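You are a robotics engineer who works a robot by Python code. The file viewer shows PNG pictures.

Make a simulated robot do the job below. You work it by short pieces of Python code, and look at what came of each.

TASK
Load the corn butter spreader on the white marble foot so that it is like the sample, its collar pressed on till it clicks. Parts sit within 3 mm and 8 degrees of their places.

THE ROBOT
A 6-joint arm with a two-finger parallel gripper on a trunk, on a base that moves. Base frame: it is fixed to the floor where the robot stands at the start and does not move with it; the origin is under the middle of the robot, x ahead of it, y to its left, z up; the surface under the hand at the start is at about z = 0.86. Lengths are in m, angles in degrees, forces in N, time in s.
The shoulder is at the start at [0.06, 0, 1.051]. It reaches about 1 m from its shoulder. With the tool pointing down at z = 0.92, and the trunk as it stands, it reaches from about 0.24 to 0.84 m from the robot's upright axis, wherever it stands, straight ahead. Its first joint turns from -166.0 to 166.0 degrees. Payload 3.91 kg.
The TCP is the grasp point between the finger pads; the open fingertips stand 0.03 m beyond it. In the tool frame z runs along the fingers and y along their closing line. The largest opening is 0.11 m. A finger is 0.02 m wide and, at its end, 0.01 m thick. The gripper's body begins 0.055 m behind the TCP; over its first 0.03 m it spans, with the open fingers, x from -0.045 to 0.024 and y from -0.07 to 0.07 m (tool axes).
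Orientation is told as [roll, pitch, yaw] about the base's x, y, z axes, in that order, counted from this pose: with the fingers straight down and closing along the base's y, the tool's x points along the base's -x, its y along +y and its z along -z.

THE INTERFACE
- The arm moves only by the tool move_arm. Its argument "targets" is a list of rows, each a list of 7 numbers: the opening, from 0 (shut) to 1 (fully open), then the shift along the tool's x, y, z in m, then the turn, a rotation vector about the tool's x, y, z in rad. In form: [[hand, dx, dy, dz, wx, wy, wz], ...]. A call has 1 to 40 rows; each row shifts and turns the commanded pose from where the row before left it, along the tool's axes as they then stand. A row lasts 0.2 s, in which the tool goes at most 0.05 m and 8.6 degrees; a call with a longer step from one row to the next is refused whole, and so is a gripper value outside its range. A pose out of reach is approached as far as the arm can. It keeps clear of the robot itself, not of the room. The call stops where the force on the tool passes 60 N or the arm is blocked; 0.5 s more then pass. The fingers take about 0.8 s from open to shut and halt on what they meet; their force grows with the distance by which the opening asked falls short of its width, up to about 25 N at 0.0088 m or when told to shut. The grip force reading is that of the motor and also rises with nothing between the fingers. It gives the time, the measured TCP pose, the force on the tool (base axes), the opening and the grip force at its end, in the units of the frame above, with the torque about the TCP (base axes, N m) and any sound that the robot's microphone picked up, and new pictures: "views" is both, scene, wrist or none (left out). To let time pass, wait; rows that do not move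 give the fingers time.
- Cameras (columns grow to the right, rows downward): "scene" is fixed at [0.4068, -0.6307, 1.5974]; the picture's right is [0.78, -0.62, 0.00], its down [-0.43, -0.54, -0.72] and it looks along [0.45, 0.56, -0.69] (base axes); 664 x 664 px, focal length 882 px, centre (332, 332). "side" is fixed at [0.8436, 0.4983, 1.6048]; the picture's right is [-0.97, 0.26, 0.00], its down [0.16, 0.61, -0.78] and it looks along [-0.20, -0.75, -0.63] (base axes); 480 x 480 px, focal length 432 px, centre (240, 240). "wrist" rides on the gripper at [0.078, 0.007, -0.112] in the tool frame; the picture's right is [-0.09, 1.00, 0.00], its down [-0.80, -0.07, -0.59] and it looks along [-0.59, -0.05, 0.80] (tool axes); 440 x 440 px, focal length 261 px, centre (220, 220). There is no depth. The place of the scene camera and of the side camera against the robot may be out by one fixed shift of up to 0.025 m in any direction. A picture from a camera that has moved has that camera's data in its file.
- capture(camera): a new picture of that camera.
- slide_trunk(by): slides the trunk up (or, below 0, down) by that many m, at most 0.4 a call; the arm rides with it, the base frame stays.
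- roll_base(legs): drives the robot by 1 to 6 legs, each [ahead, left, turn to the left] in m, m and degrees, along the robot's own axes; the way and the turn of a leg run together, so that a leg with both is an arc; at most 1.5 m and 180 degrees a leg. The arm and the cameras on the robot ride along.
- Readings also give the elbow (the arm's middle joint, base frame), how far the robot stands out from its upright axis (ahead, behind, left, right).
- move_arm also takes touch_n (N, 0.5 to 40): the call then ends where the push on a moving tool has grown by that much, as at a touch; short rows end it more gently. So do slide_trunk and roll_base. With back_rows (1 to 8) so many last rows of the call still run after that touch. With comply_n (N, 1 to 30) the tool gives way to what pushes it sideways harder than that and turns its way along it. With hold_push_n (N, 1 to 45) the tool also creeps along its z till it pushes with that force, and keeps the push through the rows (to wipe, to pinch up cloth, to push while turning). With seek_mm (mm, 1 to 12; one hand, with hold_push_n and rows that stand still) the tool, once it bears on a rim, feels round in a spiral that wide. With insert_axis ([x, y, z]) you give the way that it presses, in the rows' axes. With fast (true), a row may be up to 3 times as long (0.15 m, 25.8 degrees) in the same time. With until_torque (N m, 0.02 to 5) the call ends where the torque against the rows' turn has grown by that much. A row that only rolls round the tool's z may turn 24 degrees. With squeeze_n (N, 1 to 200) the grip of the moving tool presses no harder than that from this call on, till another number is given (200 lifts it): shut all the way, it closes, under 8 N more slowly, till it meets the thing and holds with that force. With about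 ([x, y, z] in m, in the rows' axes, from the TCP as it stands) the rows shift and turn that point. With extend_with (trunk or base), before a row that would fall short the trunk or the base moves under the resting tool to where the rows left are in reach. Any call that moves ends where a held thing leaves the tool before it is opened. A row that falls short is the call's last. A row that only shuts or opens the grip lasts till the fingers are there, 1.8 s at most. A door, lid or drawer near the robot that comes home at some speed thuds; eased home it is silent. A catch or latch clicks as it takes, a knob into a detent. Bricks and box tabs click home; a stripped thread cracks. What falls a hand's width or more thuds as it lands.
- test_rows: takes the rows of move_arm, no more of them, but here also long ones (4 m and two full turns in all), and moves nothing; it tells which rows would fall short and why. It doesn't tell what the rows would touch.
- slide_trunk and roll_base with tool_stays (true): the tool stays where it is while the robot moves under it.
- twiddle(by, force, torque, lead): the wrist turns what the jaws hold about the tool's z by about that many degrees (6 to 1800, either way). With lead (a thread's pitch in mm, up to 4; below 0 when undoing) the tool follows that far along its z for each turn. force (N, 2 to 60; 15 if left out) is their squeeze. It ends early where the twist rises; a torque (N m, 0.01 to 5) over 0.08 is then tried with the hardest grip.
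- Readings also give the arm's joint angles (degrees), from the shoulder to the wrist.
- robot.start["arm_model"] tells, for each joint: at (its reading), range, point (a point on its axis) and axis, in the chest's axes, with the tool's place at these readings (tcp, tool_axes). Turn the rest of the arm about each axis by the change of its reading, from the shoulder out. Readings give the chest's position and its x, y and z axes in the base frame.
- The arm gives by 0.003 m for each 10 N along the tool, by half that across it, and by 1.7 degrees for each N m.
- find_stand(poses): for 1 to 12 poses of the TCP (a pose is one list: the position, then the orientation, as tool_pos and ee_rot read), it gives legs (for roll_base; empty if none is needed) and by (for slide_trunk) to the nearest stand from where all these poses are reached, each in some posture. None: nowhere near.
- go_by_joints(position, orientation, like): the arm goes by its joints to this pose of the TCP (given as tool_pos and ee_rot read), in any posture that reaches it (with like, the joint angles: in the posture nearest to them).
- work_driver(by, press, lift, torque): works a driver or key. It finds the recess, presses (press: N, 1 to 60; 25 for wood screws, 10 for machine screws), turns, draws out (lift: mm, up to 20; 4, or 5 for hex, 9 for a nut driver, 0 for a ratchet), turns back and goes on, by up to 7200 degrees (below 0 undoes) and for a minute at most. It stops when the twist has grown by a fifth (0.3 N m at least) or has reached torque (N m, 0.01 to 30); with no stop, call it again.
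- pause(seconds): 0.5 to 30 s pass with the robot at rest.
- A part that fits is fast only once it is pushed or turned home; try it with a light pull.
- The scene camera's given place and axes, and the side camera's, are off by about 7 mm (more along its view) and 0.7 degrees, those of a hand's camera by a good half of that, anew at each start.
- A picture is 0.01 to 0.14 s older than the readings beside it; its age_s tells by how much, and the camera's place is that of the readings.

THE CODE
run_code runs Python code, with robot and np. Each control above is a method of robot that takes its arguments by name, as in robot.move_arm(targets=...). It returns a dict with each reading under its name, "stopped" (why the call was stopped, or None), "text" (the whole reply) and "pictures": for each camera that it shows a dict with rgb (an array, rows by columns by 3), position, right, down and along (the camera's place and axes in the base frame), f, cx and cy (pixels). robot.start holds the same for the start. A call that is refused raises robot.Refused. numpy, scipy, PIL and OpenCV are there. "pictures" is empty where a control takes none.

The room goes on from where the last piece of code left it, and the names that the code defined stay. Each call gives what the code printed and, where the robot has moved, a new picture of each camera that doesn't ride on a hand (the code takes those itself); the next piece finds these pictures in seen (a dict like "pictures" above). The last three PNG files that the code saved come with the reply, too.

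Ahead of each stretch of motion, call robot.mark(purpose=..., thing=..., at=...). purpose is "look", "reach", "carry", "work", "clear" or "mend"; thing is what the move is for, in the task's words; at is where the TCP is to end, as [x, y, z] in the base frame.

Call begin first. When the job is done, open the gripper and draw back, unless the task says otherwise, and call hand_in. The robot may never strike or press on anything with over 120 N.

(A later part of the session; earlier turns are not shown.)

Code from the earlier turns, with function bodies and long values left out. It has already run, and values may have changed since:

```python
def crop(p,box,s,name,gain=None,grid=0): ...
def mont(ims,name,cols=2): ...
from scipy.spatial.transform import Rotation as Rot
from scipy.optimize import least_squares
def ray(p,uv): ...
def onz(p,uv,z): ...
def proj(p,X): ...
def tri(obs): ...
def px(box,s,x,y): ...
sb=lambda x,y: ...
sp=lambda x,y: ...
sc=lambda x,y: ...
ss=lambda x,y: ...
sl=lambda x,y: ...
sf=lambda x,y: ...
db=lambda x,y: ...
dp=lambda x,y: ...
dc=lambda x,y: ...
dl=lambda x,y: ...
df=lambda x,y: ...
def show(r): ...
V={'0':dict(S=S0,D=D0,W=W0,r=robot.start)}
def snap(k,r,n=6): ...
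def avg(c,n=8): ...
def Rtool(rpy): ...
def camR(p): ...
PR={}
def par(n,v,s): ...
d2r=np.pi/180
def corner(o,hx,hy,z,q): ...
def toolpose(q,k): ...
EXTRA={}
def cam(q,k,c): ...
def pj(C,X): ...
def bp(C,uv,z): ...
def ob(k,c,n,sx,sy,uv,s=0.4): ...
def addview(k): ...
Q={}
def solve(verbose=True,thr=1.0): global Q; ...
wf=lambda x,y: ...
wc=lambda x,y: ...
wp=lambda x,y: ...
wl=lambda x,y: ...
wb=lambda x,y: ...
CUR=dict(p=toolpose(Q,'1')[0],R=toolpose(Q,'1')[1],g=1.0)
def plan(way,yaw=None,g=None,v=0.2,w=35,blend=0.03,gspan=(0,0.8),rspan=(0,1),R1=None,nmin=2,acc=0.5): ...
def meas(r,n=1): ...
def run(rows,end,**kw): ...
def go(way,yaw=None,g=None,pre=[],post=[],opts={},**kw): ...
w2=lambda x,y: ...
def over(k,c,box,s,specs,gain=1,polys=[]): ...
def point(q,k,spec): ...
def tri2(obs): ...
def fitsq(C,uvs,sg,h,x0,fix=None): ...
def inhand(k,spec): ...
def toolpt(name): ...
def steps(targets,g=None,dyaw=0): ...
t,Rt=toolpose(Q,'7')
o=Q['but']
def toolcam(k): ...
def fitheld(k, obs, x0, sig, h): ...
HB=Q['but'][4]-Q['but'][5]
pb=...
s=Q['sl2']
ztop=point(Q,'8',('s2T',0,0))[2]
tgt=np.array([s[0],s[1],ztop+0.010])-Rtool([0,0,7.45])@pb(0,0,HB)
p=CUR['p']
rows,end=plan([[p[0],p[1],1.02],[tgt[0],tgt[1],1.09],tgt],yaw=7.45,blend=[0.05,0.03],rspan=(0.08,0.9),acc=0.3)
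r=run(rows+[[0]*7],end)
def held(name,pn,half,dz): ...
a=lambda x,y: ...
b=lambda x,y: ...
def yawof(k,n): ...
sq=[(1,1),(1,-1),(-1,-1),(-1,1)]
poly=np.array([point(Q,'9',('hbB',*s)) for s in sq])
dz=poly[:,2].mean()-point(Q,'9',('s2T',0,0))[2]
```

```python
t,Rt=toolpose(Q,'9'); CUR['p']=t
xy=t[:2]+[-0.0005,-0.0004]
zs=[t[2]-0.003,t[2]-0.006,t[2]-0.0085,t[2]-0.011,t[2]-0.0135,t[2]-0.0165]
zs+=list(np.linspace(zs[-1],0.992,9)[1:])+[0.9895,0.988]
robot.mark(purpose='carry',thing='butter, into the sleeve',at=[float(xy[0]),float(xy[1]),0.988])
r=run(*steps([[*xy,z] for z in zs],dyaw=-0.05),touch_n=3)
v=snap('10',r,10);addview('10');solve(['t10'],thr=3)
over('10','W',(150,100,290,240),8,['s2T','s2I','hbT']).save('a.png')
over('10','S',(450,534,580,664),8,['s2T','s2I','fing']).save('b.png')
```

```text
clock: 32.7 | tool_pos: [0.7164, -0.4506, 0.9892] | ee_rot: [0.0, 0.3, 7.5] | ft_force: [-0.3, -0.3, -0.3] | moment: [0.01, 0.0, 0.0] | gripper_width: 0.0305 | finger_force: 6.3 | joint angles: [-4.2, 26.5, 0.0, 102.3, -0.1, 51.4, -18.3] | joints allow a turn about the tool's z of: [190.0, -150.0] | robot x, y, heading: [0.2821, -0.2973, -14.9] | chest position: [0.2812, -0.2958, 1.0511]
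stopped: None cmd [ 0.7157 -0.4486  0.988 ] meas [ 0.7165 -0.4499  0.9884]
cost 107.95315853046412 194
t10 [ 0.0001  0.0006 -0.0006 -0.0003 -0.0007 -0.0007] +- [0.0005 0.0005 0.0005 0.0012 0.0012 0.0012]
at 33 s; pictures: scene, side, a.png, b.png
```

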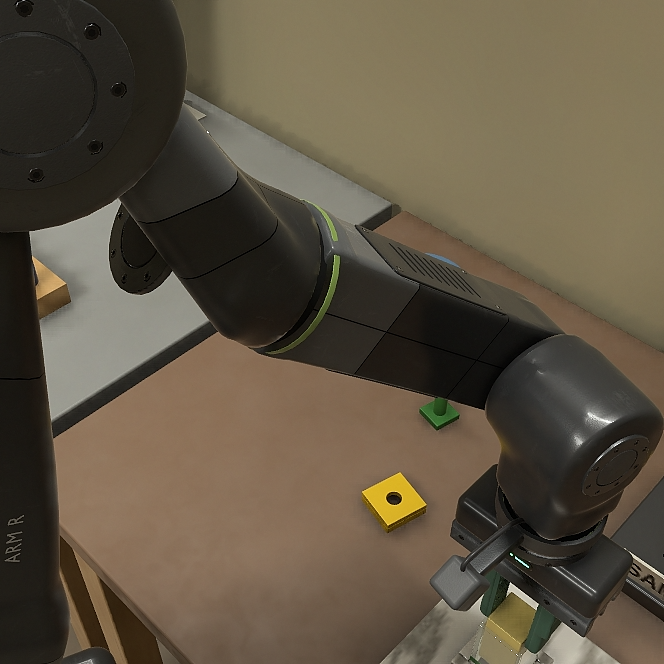

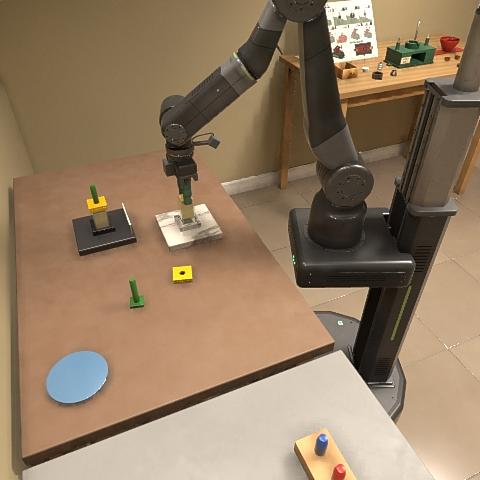

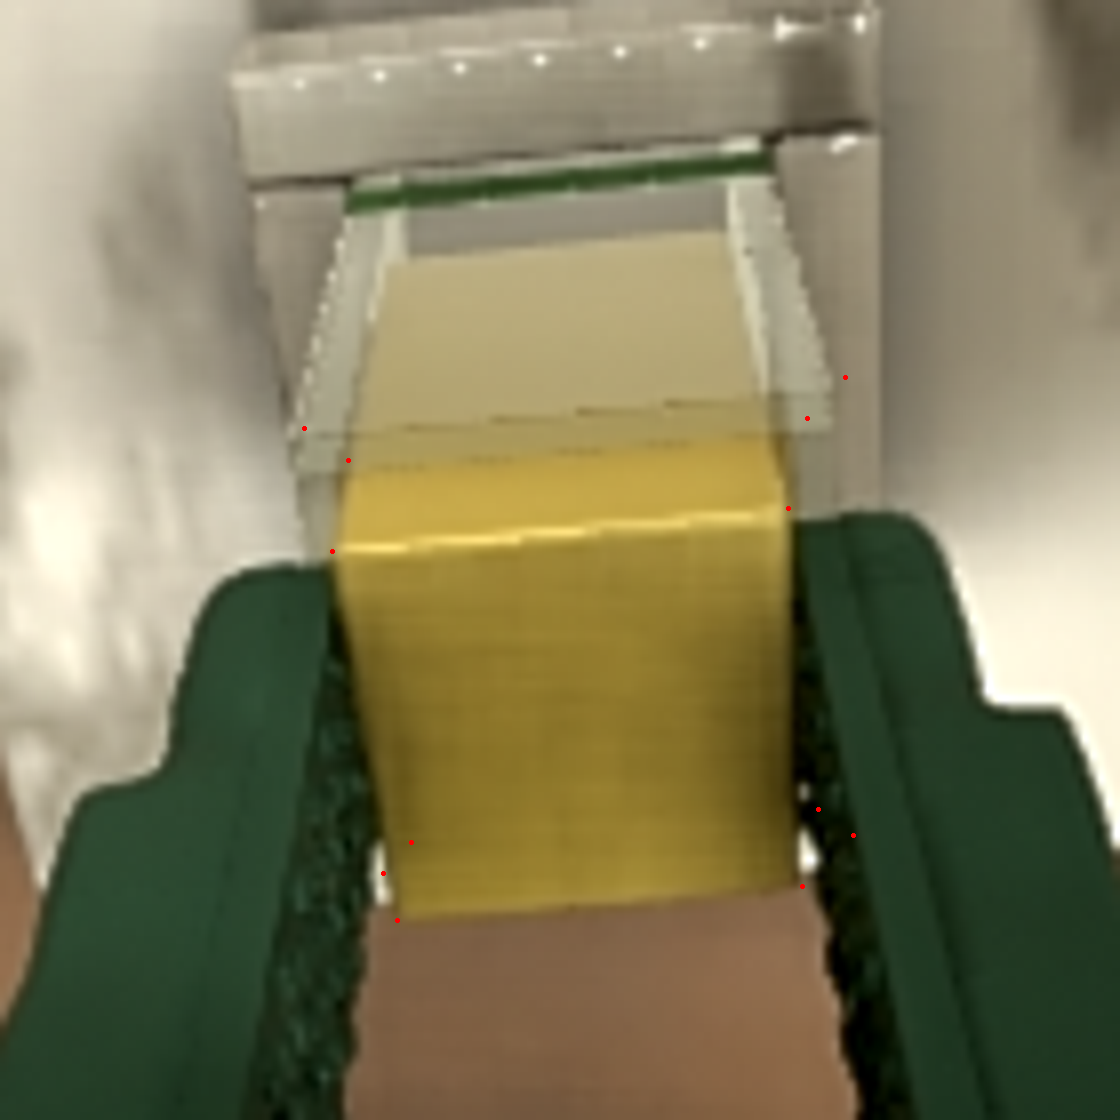

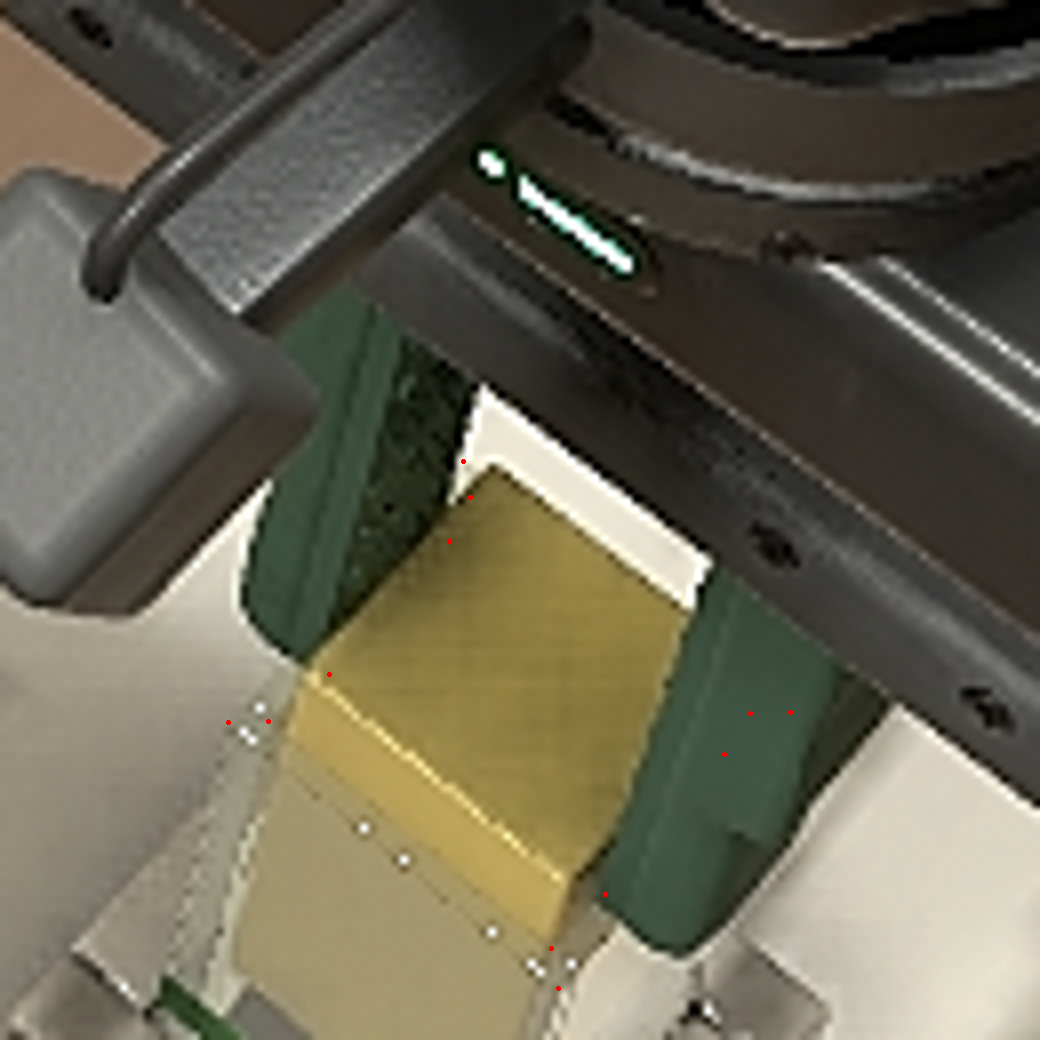

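```python
p=CUR['p']
robot.mark(purpose='clear',thing='butter',at=[float(x) for x in p])
r=run([[0.38,0,0,0,0,0,0]],dict(CUR,g=0.38))
v=snap('11',r,10);addview('11');solve(['t11'],thr=3)
f=Q['sl2']
poly=[corner(f,sx*0.0154,sy*0.0154,Q['foot'][5]+HB,Q) for sx,sy in sq]
over('11','W',(150,85,290,225),8,['s2T','s2I'],polys=[poly]).save('a.png')
over('11','S',(450,534,580,664),8,['s2T','s2I','fing'],polys=[poly]).save('b.png')
```

```text
clock: 33.5 | tool_pos: [0.7161, -0.4505, 0.9889] | ee_rot: [0.0, 0.5, 7.6] | ft_force: [-0.8, -1.0, -0.2] | mean force: [-0.02, 0.19, 0.11] | moment: [0.02, -0.01, 0.02] | gripper_width: 0.0416 | finger_force: 0.0 | joint angles: [-4.2, 26.5, 0.0, 102.3, -0.1, 51.4, -18.3] | joints allow a turn about the tool's z of: [190.0, -150.0] | robot x, y, heading: [0.2821, -0.2973, -14.9] | chest position: [0.2811, -0.2958, 1.0511]
stopped: None cmd [ 0.7157 -0.4486  0.988 ] meas [ 0.7161 -0.4497  0.9881]
cost 112.55049713377875 194
t11 [ 0.0001  0.0006 -0.0006 -0.     -0.002  -0.0016] +- [0.0005 0.0005 0.0005 0.0012 0.0012 0.0012]
at 34 s; pictures: scene, side, a.png, b.png
```

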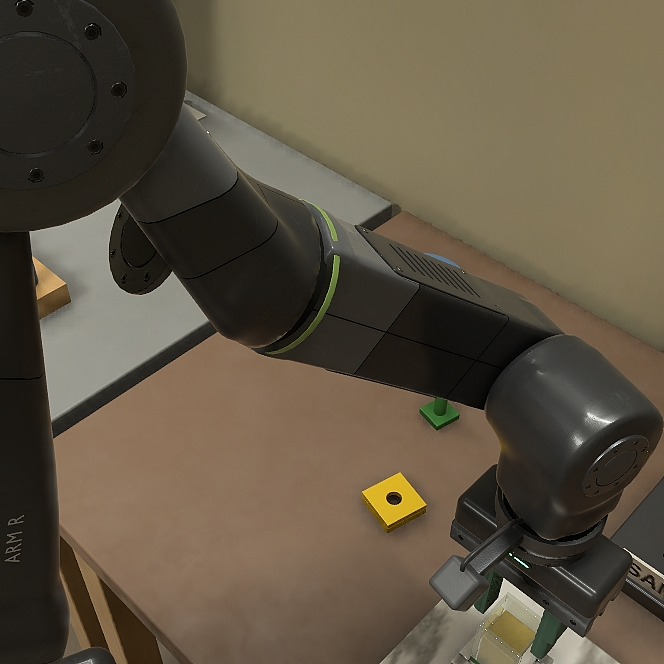

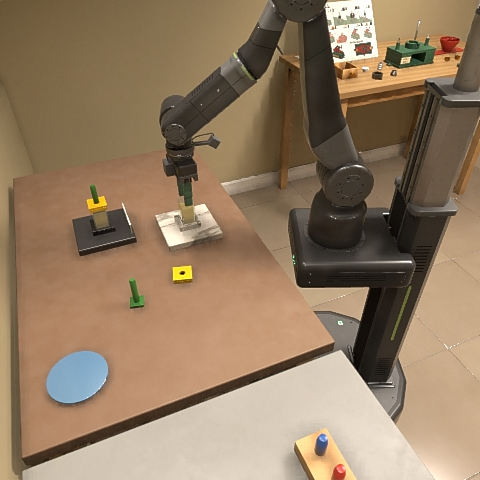

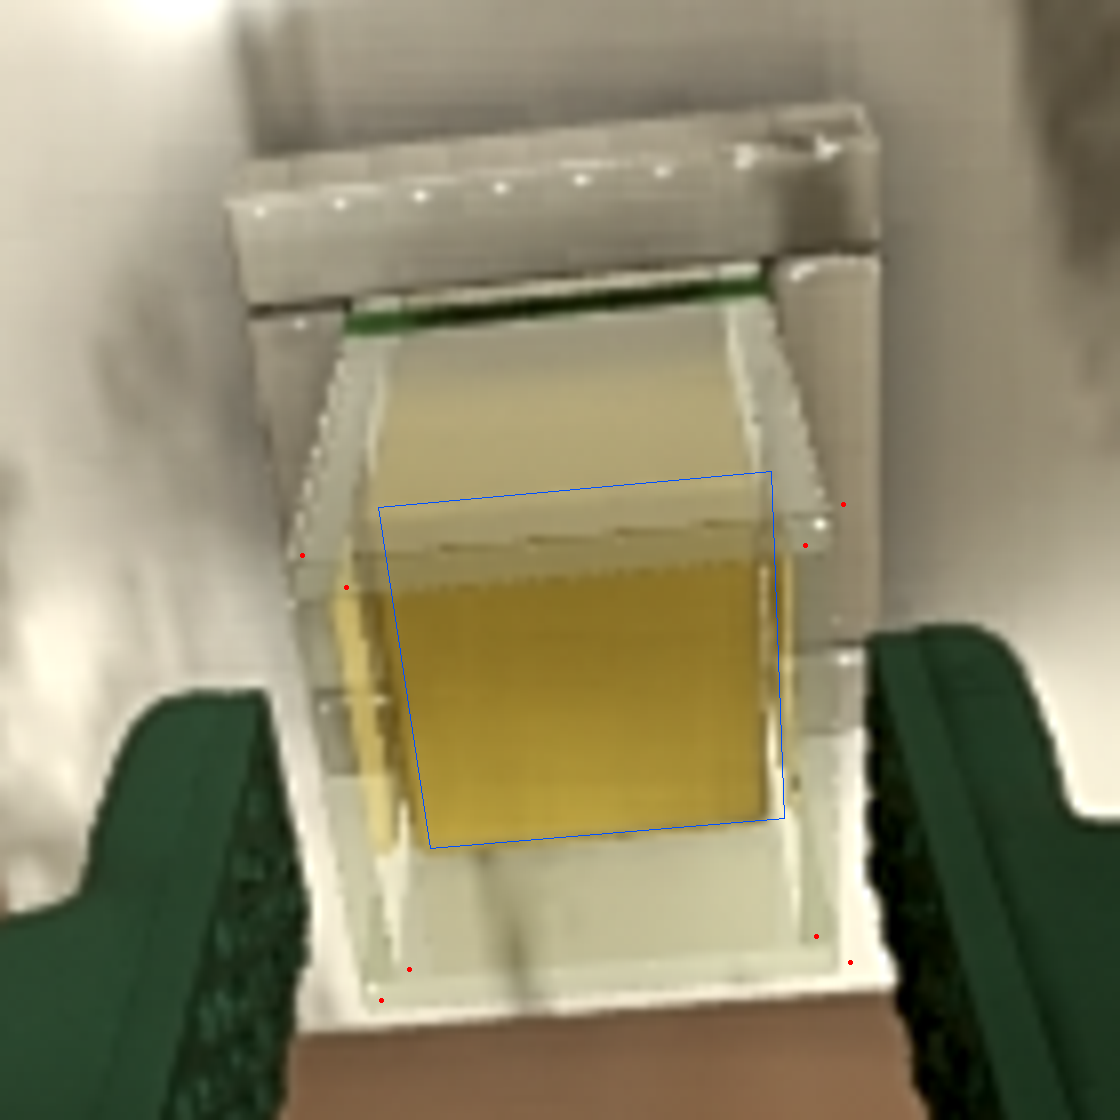

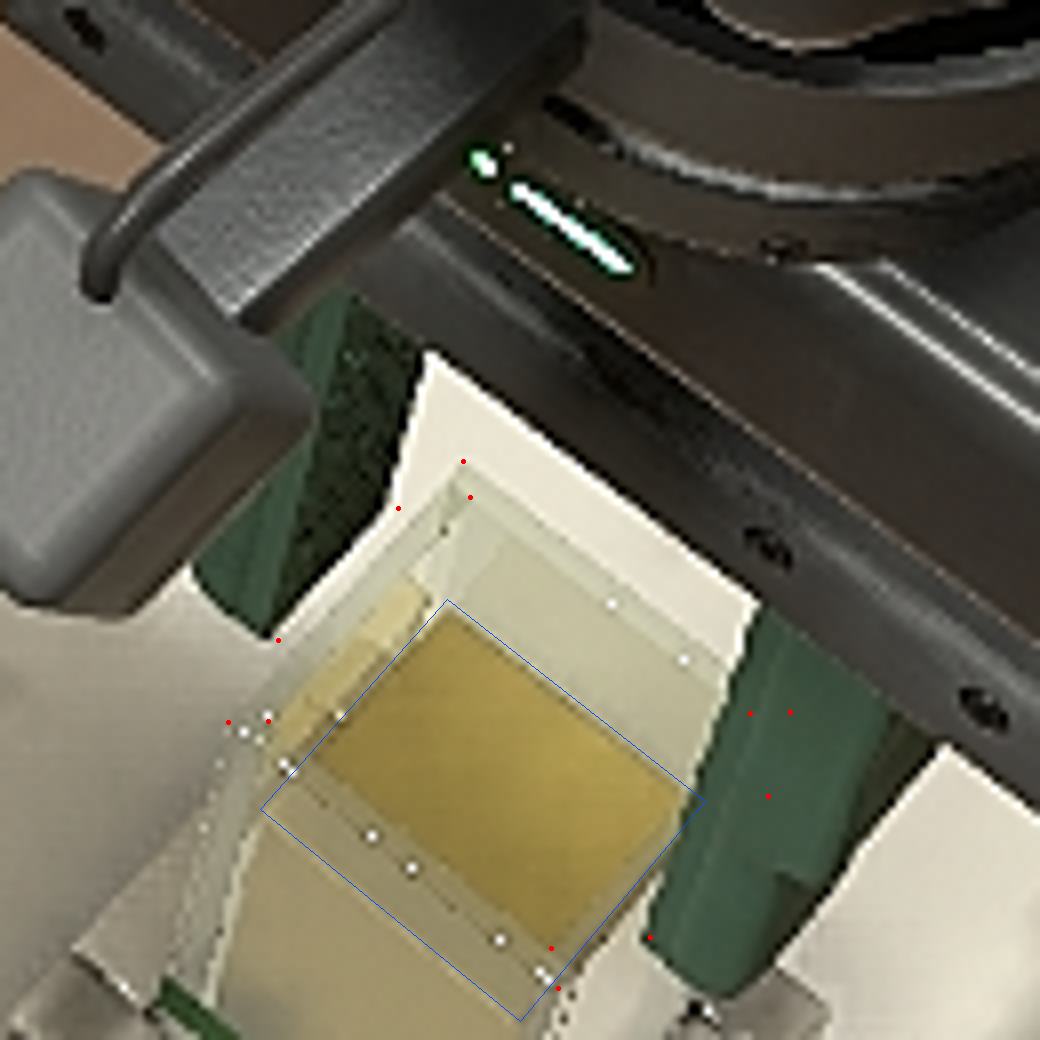

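```python
a=lambda x,y:px((150,85),8,x,y)
for n,sx,sy,uv in [('s2T',-1,-1,a(287,563)),('s2T',-1,1,a(829,513)),('s2T',1,1,a(836,972)),('s2T',1,-1,a(369,1010)),('s2I',-1,-1,a(332,594)),('s2I',-1,1,a(792,554)),('sockO',-1,-1,a(225,201)),('sockO',-1,1,a(879,138)),('sockI',-1,-1,a(348,301)),('sockI',-1,1,a(772,258))]: ob('11','W',n,sx,sy,uv,0.35)
del PR['t10'],PR['t8']
solve(['t11','sl2','pus','col'],thr=3); print(toolpose(Q,'11')[0])
o=Q['pus'];p=CUR['p']
robot.mark(purpose='reach',thing='green pusher',at=[float(o[0]),float(o[1]),0.938])
r=go([[p[0],p[1],1.025],[o[0],o[1],1.025],[o[0],o[1],0.985]],yaw=o[2],blend=[0.025,0.035],rspan=(0.1,0.9),acc=0.4)
v=snap('12',r,10);addview('12');solve(['t12'],thr=3)
over('12','W',(150,85,290,225),8,['pusT','pusB','pusS','fing']).save('a.png')
mont([over('12','S',(400,330,490,440),7,['pusT','pusS','fing']),over('12','S',(465,570,565,664),7,['s2T'])],'b.png')
```

```text
cost 115.23902362223492 204
col [ 0.7635 -0.2641 -6.7145  0.0228  0.0133] +- [0.0003 0.0003 0.2626 0.0001 0.0004]
pus [ 0.8793 -0.2073 -4.9433  0.0154  0.0063  0.0748] +- [0.0003 0.0003 0.2335 0.0001 0.0004 0.0004]
sl2 [ 0.7164 -0.4488  7.4688  0.095 ] +- [0.0003 0.0002 0.1756 0.002 ]
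t11 [-0.0003  0.0013 -0.0011 -0.     -0.0014 -0.0014] +- [0.0002 0.0002 0.0004 0.0011 0.0011 0.0012]
[ 0.7158 -0.4492  0.9878]
clock: 36.9 | tool_pos: [0.8797, -0.2085, 0.9842] | ee_rot: [0.1, 0.2, -5.0] | ft_force: [-0.7, -1.3, 0.8] | moment: [0.0, 0.01, -0.01] | gripper_width: 0.0416 | finger_force: 0.0 | joint angles: [-32.5, 42.1, 0.0, 76.0, 0.1, 62.0, 22.4] | joints allow a turn about the tool's z of: [150.0, -190.0] | robot x, y, heading: [0.2821, -0.2973, -14.9] | chest position: [0.2828, -0.2941, 1.0503]
stopped: None cmd [ 0.8793 -0.2073  0.985 ] meas [ 0.8793 -0.2079  0.984 ]
cost 116.94152028681161 204
t12 [-0.0003  0.0004 -0.0001 -0.0015 -0.0007 -0.0005] +- [0.0005 0.0005 0.0005 0.0012 0.0012 0.0012]
at 37 s; pictures: scene, side, a.png, b.png
```

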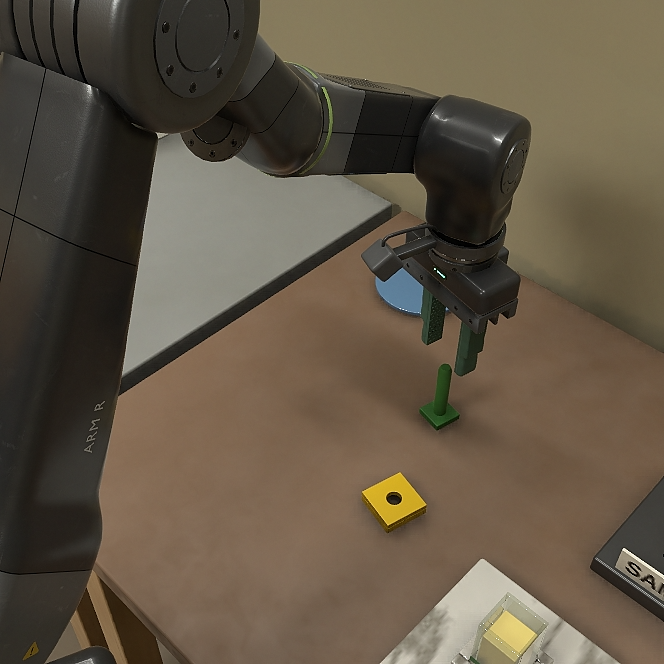

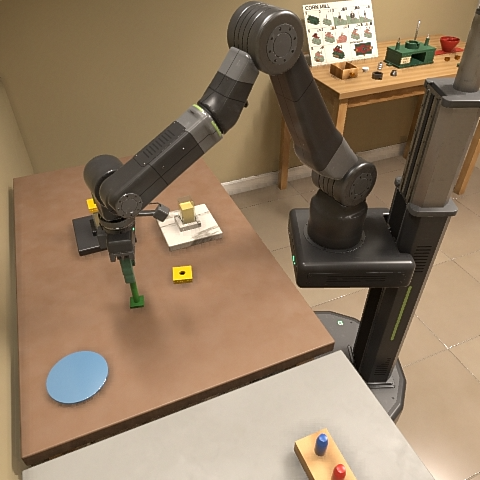

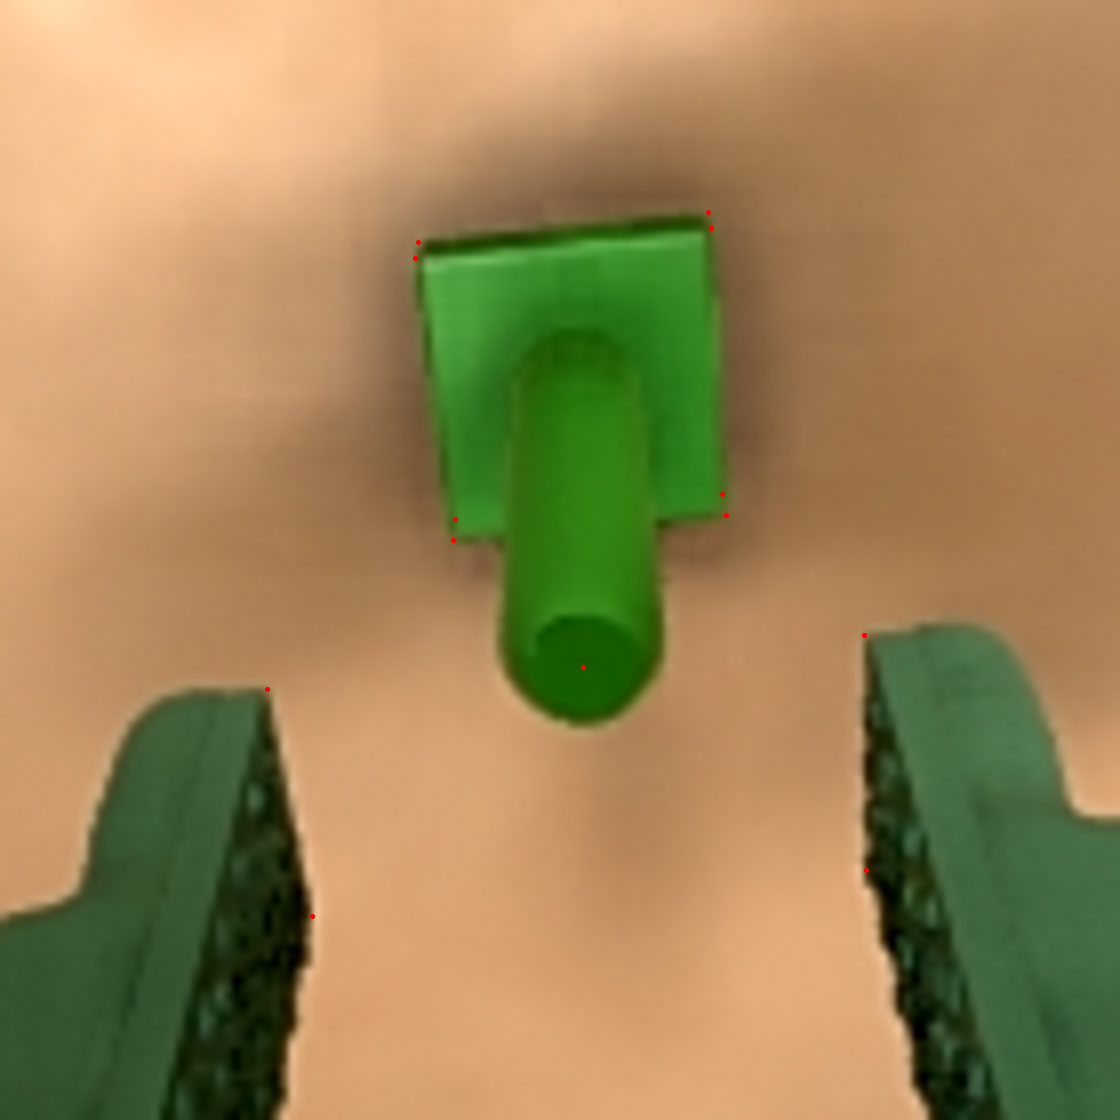

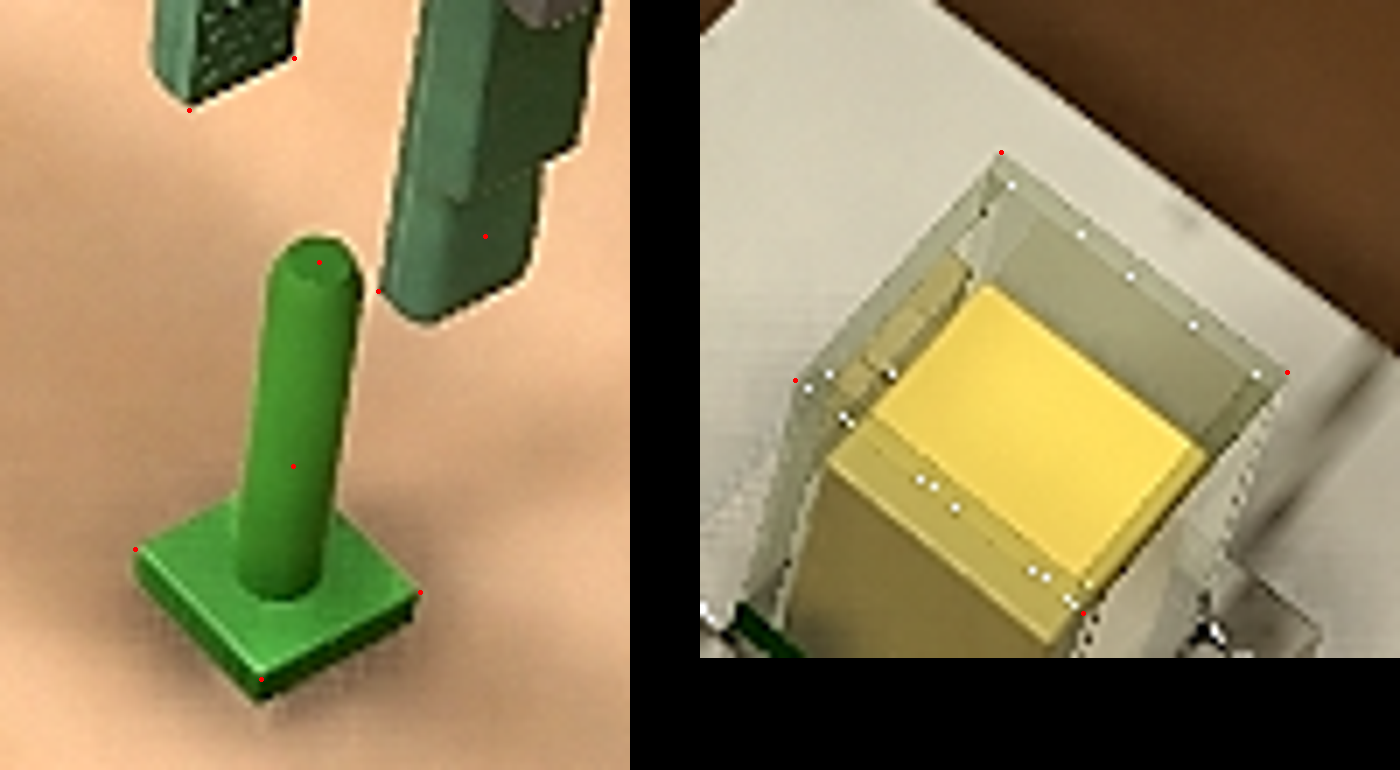

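```python
o=Q['pus']
r=go([[o[0],o[1]+0.0003,0.938]],g=0.24,v=0.1,post=[[0,0,0,0,0,0,0]],opts=dict(squeeze_n=12))
v=snap('13',r,6)
assert 0.009<r['gripper_width']<0.016
s=Q['sl2'];p=CUR['p']; tgt=np.array([s[0],s[1],1.044])
robot.mark(purpose='carry',thing='green pusher, into the sleeve onto the butter',at=[float(s[0]),float(s[1]),1.016])
r=go([[p[0],p[1],1.07],[tgt[0],tgt[1],1.08],tgt],yaw=7.45,blend=[0.08,0.025],rspan=(0.1,0.9),acc=0.3,post=[[0]*7])
v=snap('14',r,16);addview('14');solve(['t14'],thr=3)
over('14','W',(150,85,290,245),7,['s2T','s2I','sockO']).save('a.png')
over('14','S',(450,530,580,660),8,['s2T','s2I','fing']).save('b.png')
crop(V['13']['W'],(150,85,290,245),7,'c.png',1)
```

```text
clock: 39.2 | tool_pos: [0.8783, -0.2073, 0.9391] | ee_rot: [0.2, 0.2, -5.0] | ft_force: [-1.3, 0.1, -1.2] | moment: [0.0, 0.0, 0.02] | gripper_width: 0.013 | finger_force: 11.3 | joint angles: [-32.5, 45.9, 0.0, 78.0, 0.2, 56.3, 22.4] | joints allow a turn about the tool's z of: [150.0, -190.0] | robot x, y, heading: [0.2821, -0.2973, -14.9] | chest position: [0.2829, -0.2941, 1.0503]
stopped: None cmd [ 0.8793 -0.207   0.938 ] meas [ 0.8792 -0.2074  0.9385]
clock: 43.0 | tool_pos: [0.7164, -0.4484, 1.0443] | ee_rot: [0.1, 0.2, 7.2] | ft_force: [0.5, -0.6, -0.3] | moment: [-0.03, 0.0, 0.0] | gripper_width: 0.013 | finger_force: 10.7 | joint angles: [-4.3, 21.0, 0.0, 98.4, 0.0, 60.7, -18.0] | joints allow a turn about the tool's z of: [190.0, -150.0] | robot x, y, heading: [0.2821, -0.2973, -14.9] | chest position: [0.2818, -0.2951, 1.0513]
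stopped: None cmd [ 0.7164 -0.4488  1.044 ] meas [ 0.7167 -0.4479  1.0447]
cost 119.66219437880835 204
t14 [ 0.0003  0.0004  0.0004 -0.0013 -0.001   0.001 ] +- [0.0005 0.0005 0.0005 0.0012 0.0012 0.0012]
at 43 s; pictures: scene, side, a.png, b.png, c.png
```

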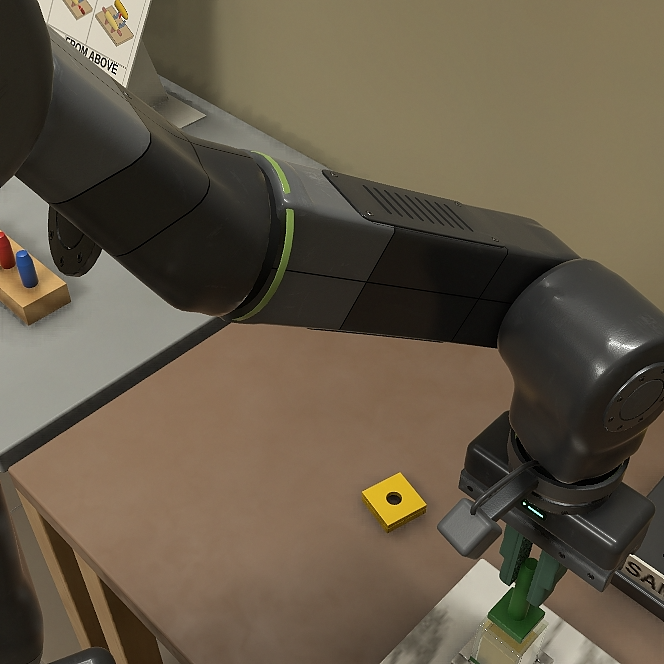

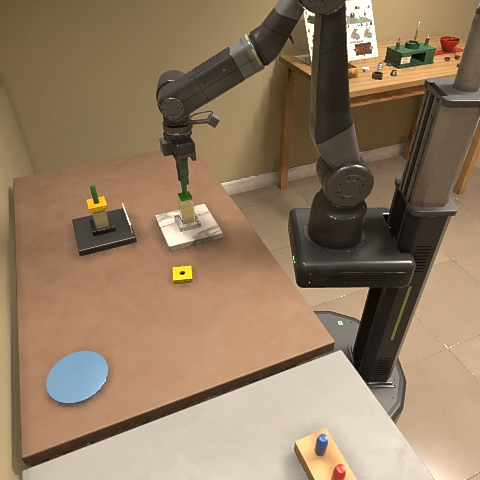

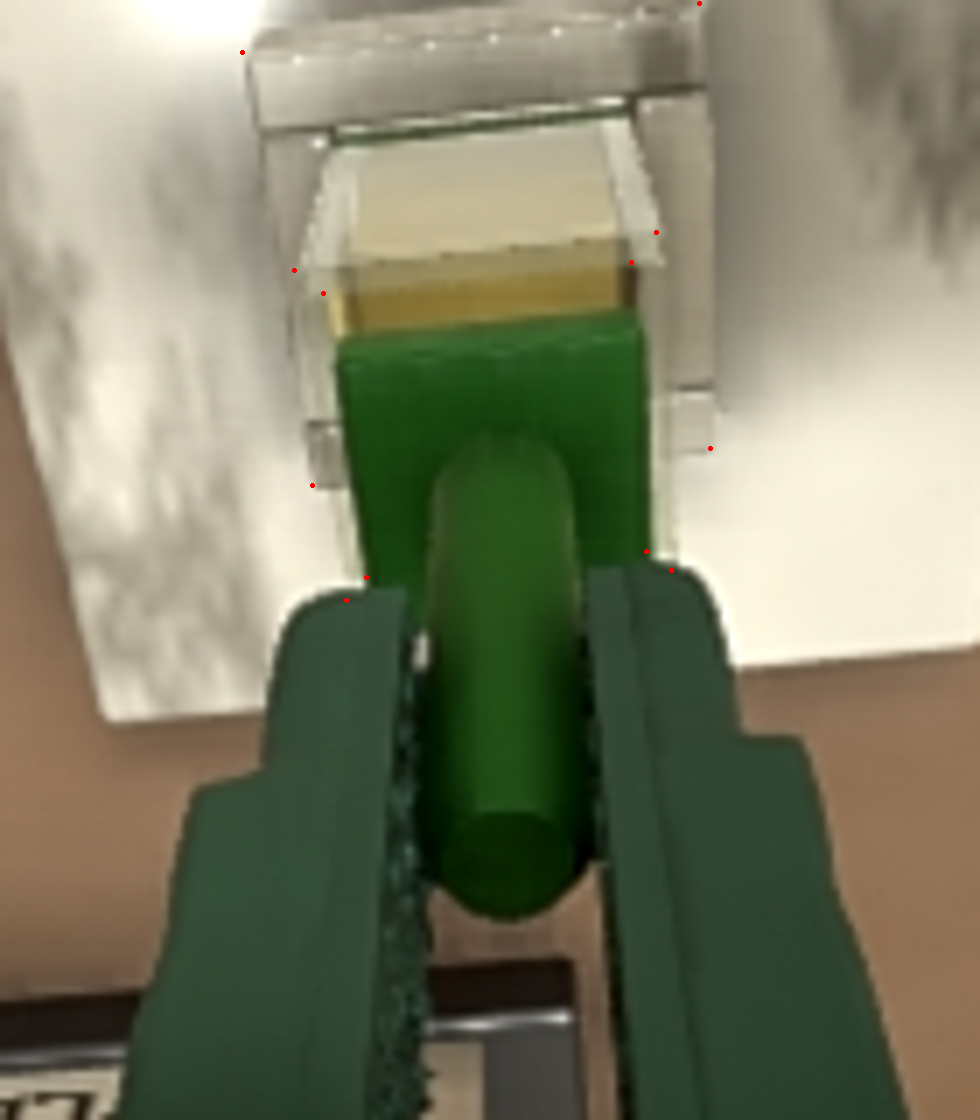

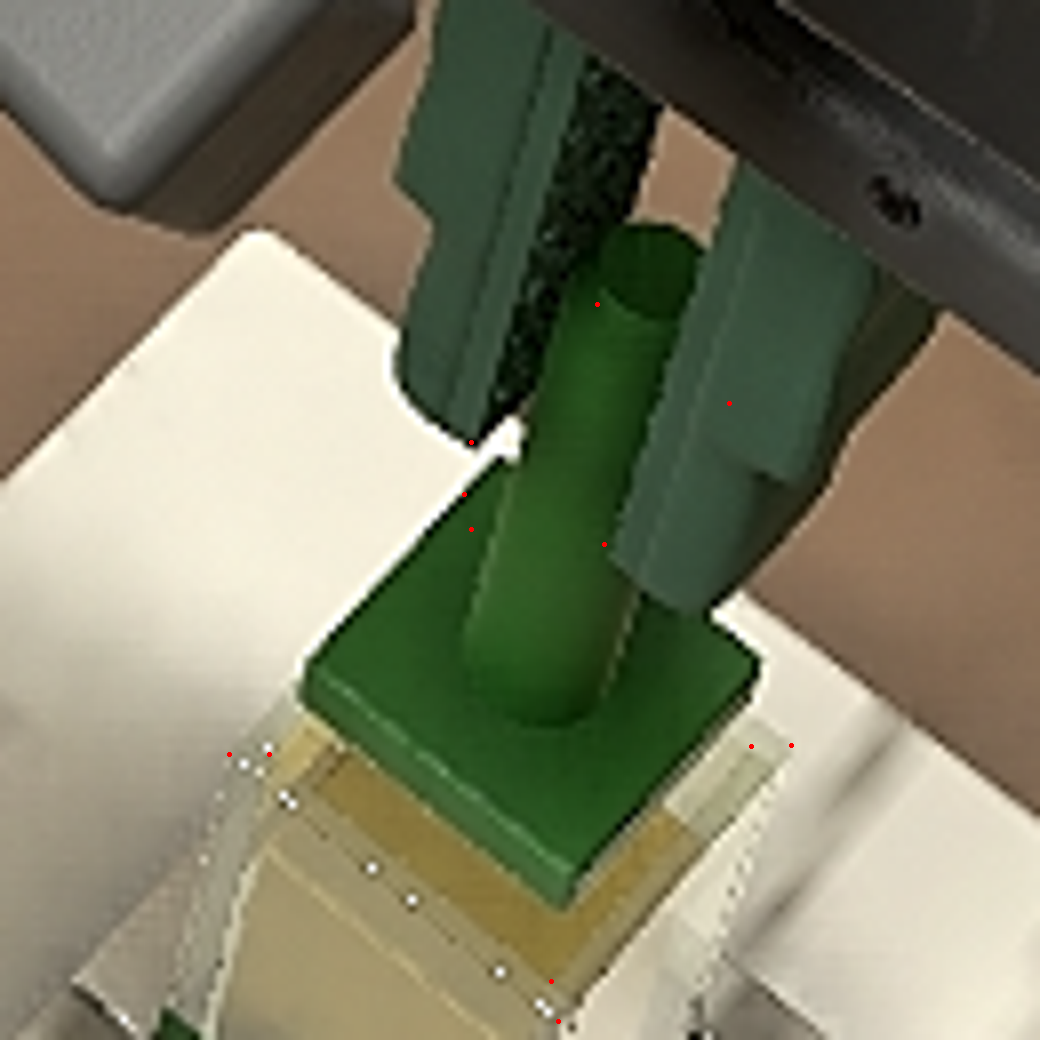

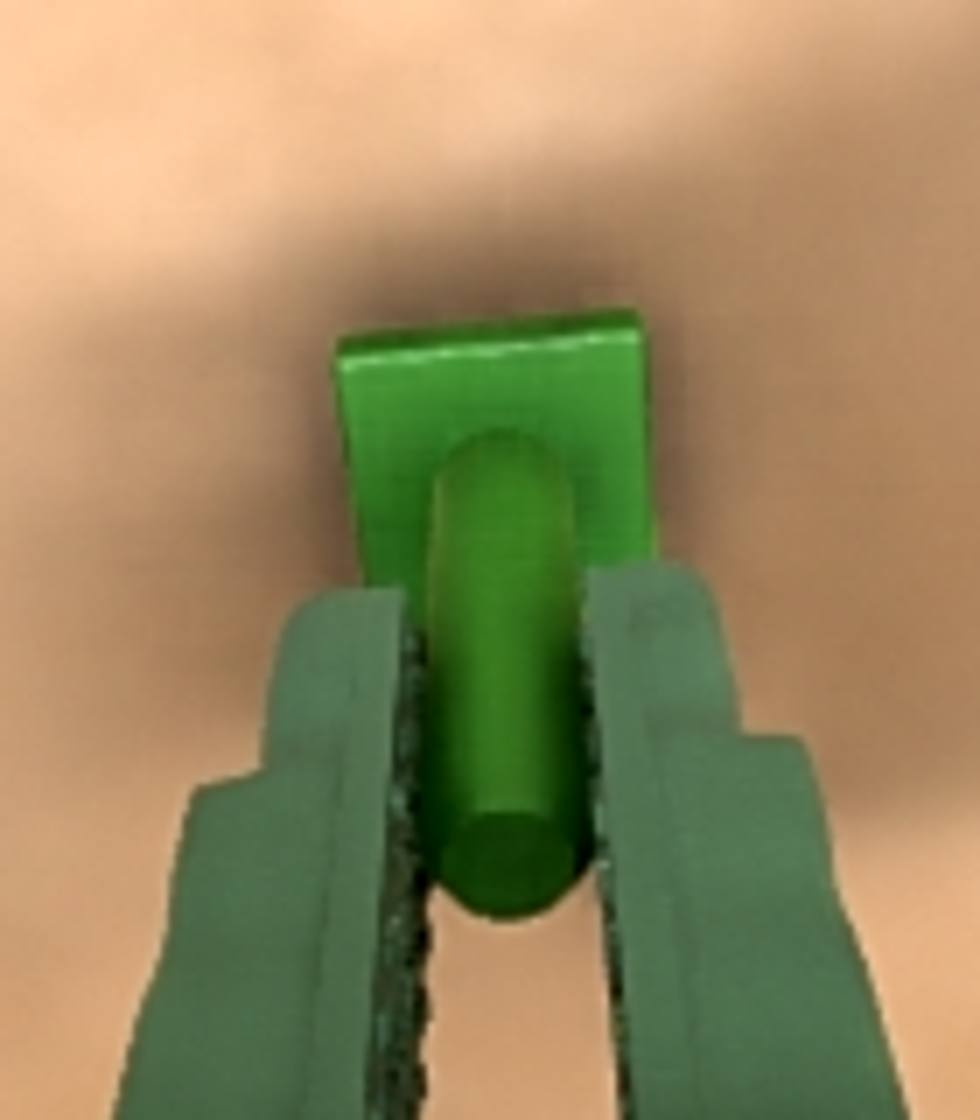

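```python
par('hp',[0,0,0.0033,0,0,0],[.002,.0005,.0007,.3,.4,1.5])
held('hpS','hp',lambda q:0,lambda q:0); held('hpT','hp',lambda q:q['pus'][3],lambda q:q['pus'][5]-q['pus'][4]); held('hpB','hp',lambda q:q['pus'][3],lambda q:q['pus'][5])
a=lambda x,y:px((150,85),7,x,y); b=lambda x,y:px((450,530),8,x,y)
for n,sx,sy,uv in [('hpB',-1,-1,a(338,338)),('hpB',-1,1,a(640,308)),('hpT',-1,-1,a(332,358)),('hpT',-1,1,a(644,328)),('hpS',0,0,a(508,865)),
 ('s2T',-1,-1,a(299,270)),('s2T',-1,1,a(660,234)),('s2I',-1,-1,a(329,294)),('s2I',-1,1,a(635,263)),('sockO',1,1,a(714,451)),('sockO',-1,-1,a(247,56)),('sockO',-1,1,a(704,6)),('footT',1,-1,a(104,724))]: ob('14','W',n,sx,sy,uv,0.35)
for n,sx,sy,uv in [('hpT',-1,1,b(305,663)),('hpT',-1,-1,b(574,875)),('hpT',1,-1,b(765,659)),('hpB',-1,1,b(297,700)),('hpB',-1,-1,b(563,911)),('hpB',1,-1,b(754,695)),('hpS',0,0,b(652,270))]: ob('14','S',n,sx,sy,uv,0.35)
del PR['t12']
solve(['t14','hp','sl2'],thr=0.8)
print(point(Q,'14',('hpS',0,0)),point(Q,'14',('hpB',0,0)),point(Q,'14',('s2T',0,0)),yawof('14','hpB'),yawof('14','s2T'),toolpose(Q,'14')[0])
```

```text
cost 123.84310069131264 224
sl2 [ 0.7163 -0.4488  7.4527  0.095 ] +- [0.0003 0.0002 0.1639 0.002 ]
t14 [ 0.0002  0.      0.0002 -0.0018 -0.0007  0.001 ] +- [0.0002 0.0002 0.0004 0.0011 0.001  0.0011]
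hp [-0.0005  0.0001  0.0034  0.0413  0.1368  0.085 ] +- [0.0004 0.0002 0.0005 0.1378 0.2089 0.2777]
  res 0 D ('slvT', -1, 1) [ 1.0923 -1.0427]
  res 0 D ('slvT', 1, -1) [-0.6659  0.5562]
  res 0 D ('footT', 1, 1) [-0.001  -0.8204]
  res 0 S ('slvB', -1, 1) [-0.332   0.9182]
  res 0 S ('T_c', 0, 0) [-1.0986 -0.7074]
  res 0 W ('T_c', 0, 0) [-1.6267  1.8628]
[ 0.7171 -0.4482  1.041 ] [ 0.7167 -0.4483  0.966 ] [ 0.7163 -0.4488  0.9564] 7.171277290114972 7.452721171492538 [ 0.7166 -0.4484  1.0445]
at 43 s; pictures: none, as the robot has not moved
```

```python
t,Rt=toolpose(Q,'14'); CUR['p']=t; Rkeep=Rot.from_euler('z',0.2,degrees=True).as_matrix()@CUR['R']
xy=t[:2]+[-0.0005,-0.0004]
zs=[t[2]-0.003,t[2]-0.006]+list(np.arange(t[2]-0.0085,1.0185,-0.0025))+[1.017,1.016,1.015,1.014]
r=run(*steps([[*xy,z] for z in zs],dyaw=0.2),touch_n=2.5)
v=snap('15',r,10);addview('15');solve(['t15'],thr=3)
over('15','W',(150,85,290,245),7,['s2T','s2I','sockO','hpT']).save('a.png')
over('15','S',(450,534,580,664),8,['s2T','s2I','hpB']).save('b.png')
```

```text
clock: 45.8 | tool_pos: [0.7158, -0.4498, 1.0183] | ee_rot: [-0.1, 0.2, 7.7] | ft_force: [0.4, -0.8, 1.4] | moment: [-0.08, -0.01, -0.02] | gripper_width: 0.013 | finger_force: 10.9 | joint angles: [-4.1, 23.4, 0.0, 100.5, -0.1, 56.2, -18.6] | joints allow a turn about the tool's z of: [190.0, -150.0] | robot x, y, heading: [0.2821, -0.2973, -14.9] | chest position: [0.2818, -0.2952, 1.0513] | stopped in row 12: the force on the tool changed by as much as was asked; the commanded pose now lies on the row's line, as far along as the tool got
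stopped: stopped in row 12: the force on the tool changed by as much as was asked; the commanded pose now lies on the row's line, as far along as the tool got cmd [ 0.7161 -0.4488  1.014 ] meas [ 0.7158 -0.4499  1.0183]
cost 124.03983937953126 224
t15 [ 0.     -0.      0.     -0.0001 -0.0005  0.0006] +- [0.0005 0.0005 0.0005 0.0012 0.0012 0.0012]
at 46 s; pictures: scene, side, a.png, b.png
```

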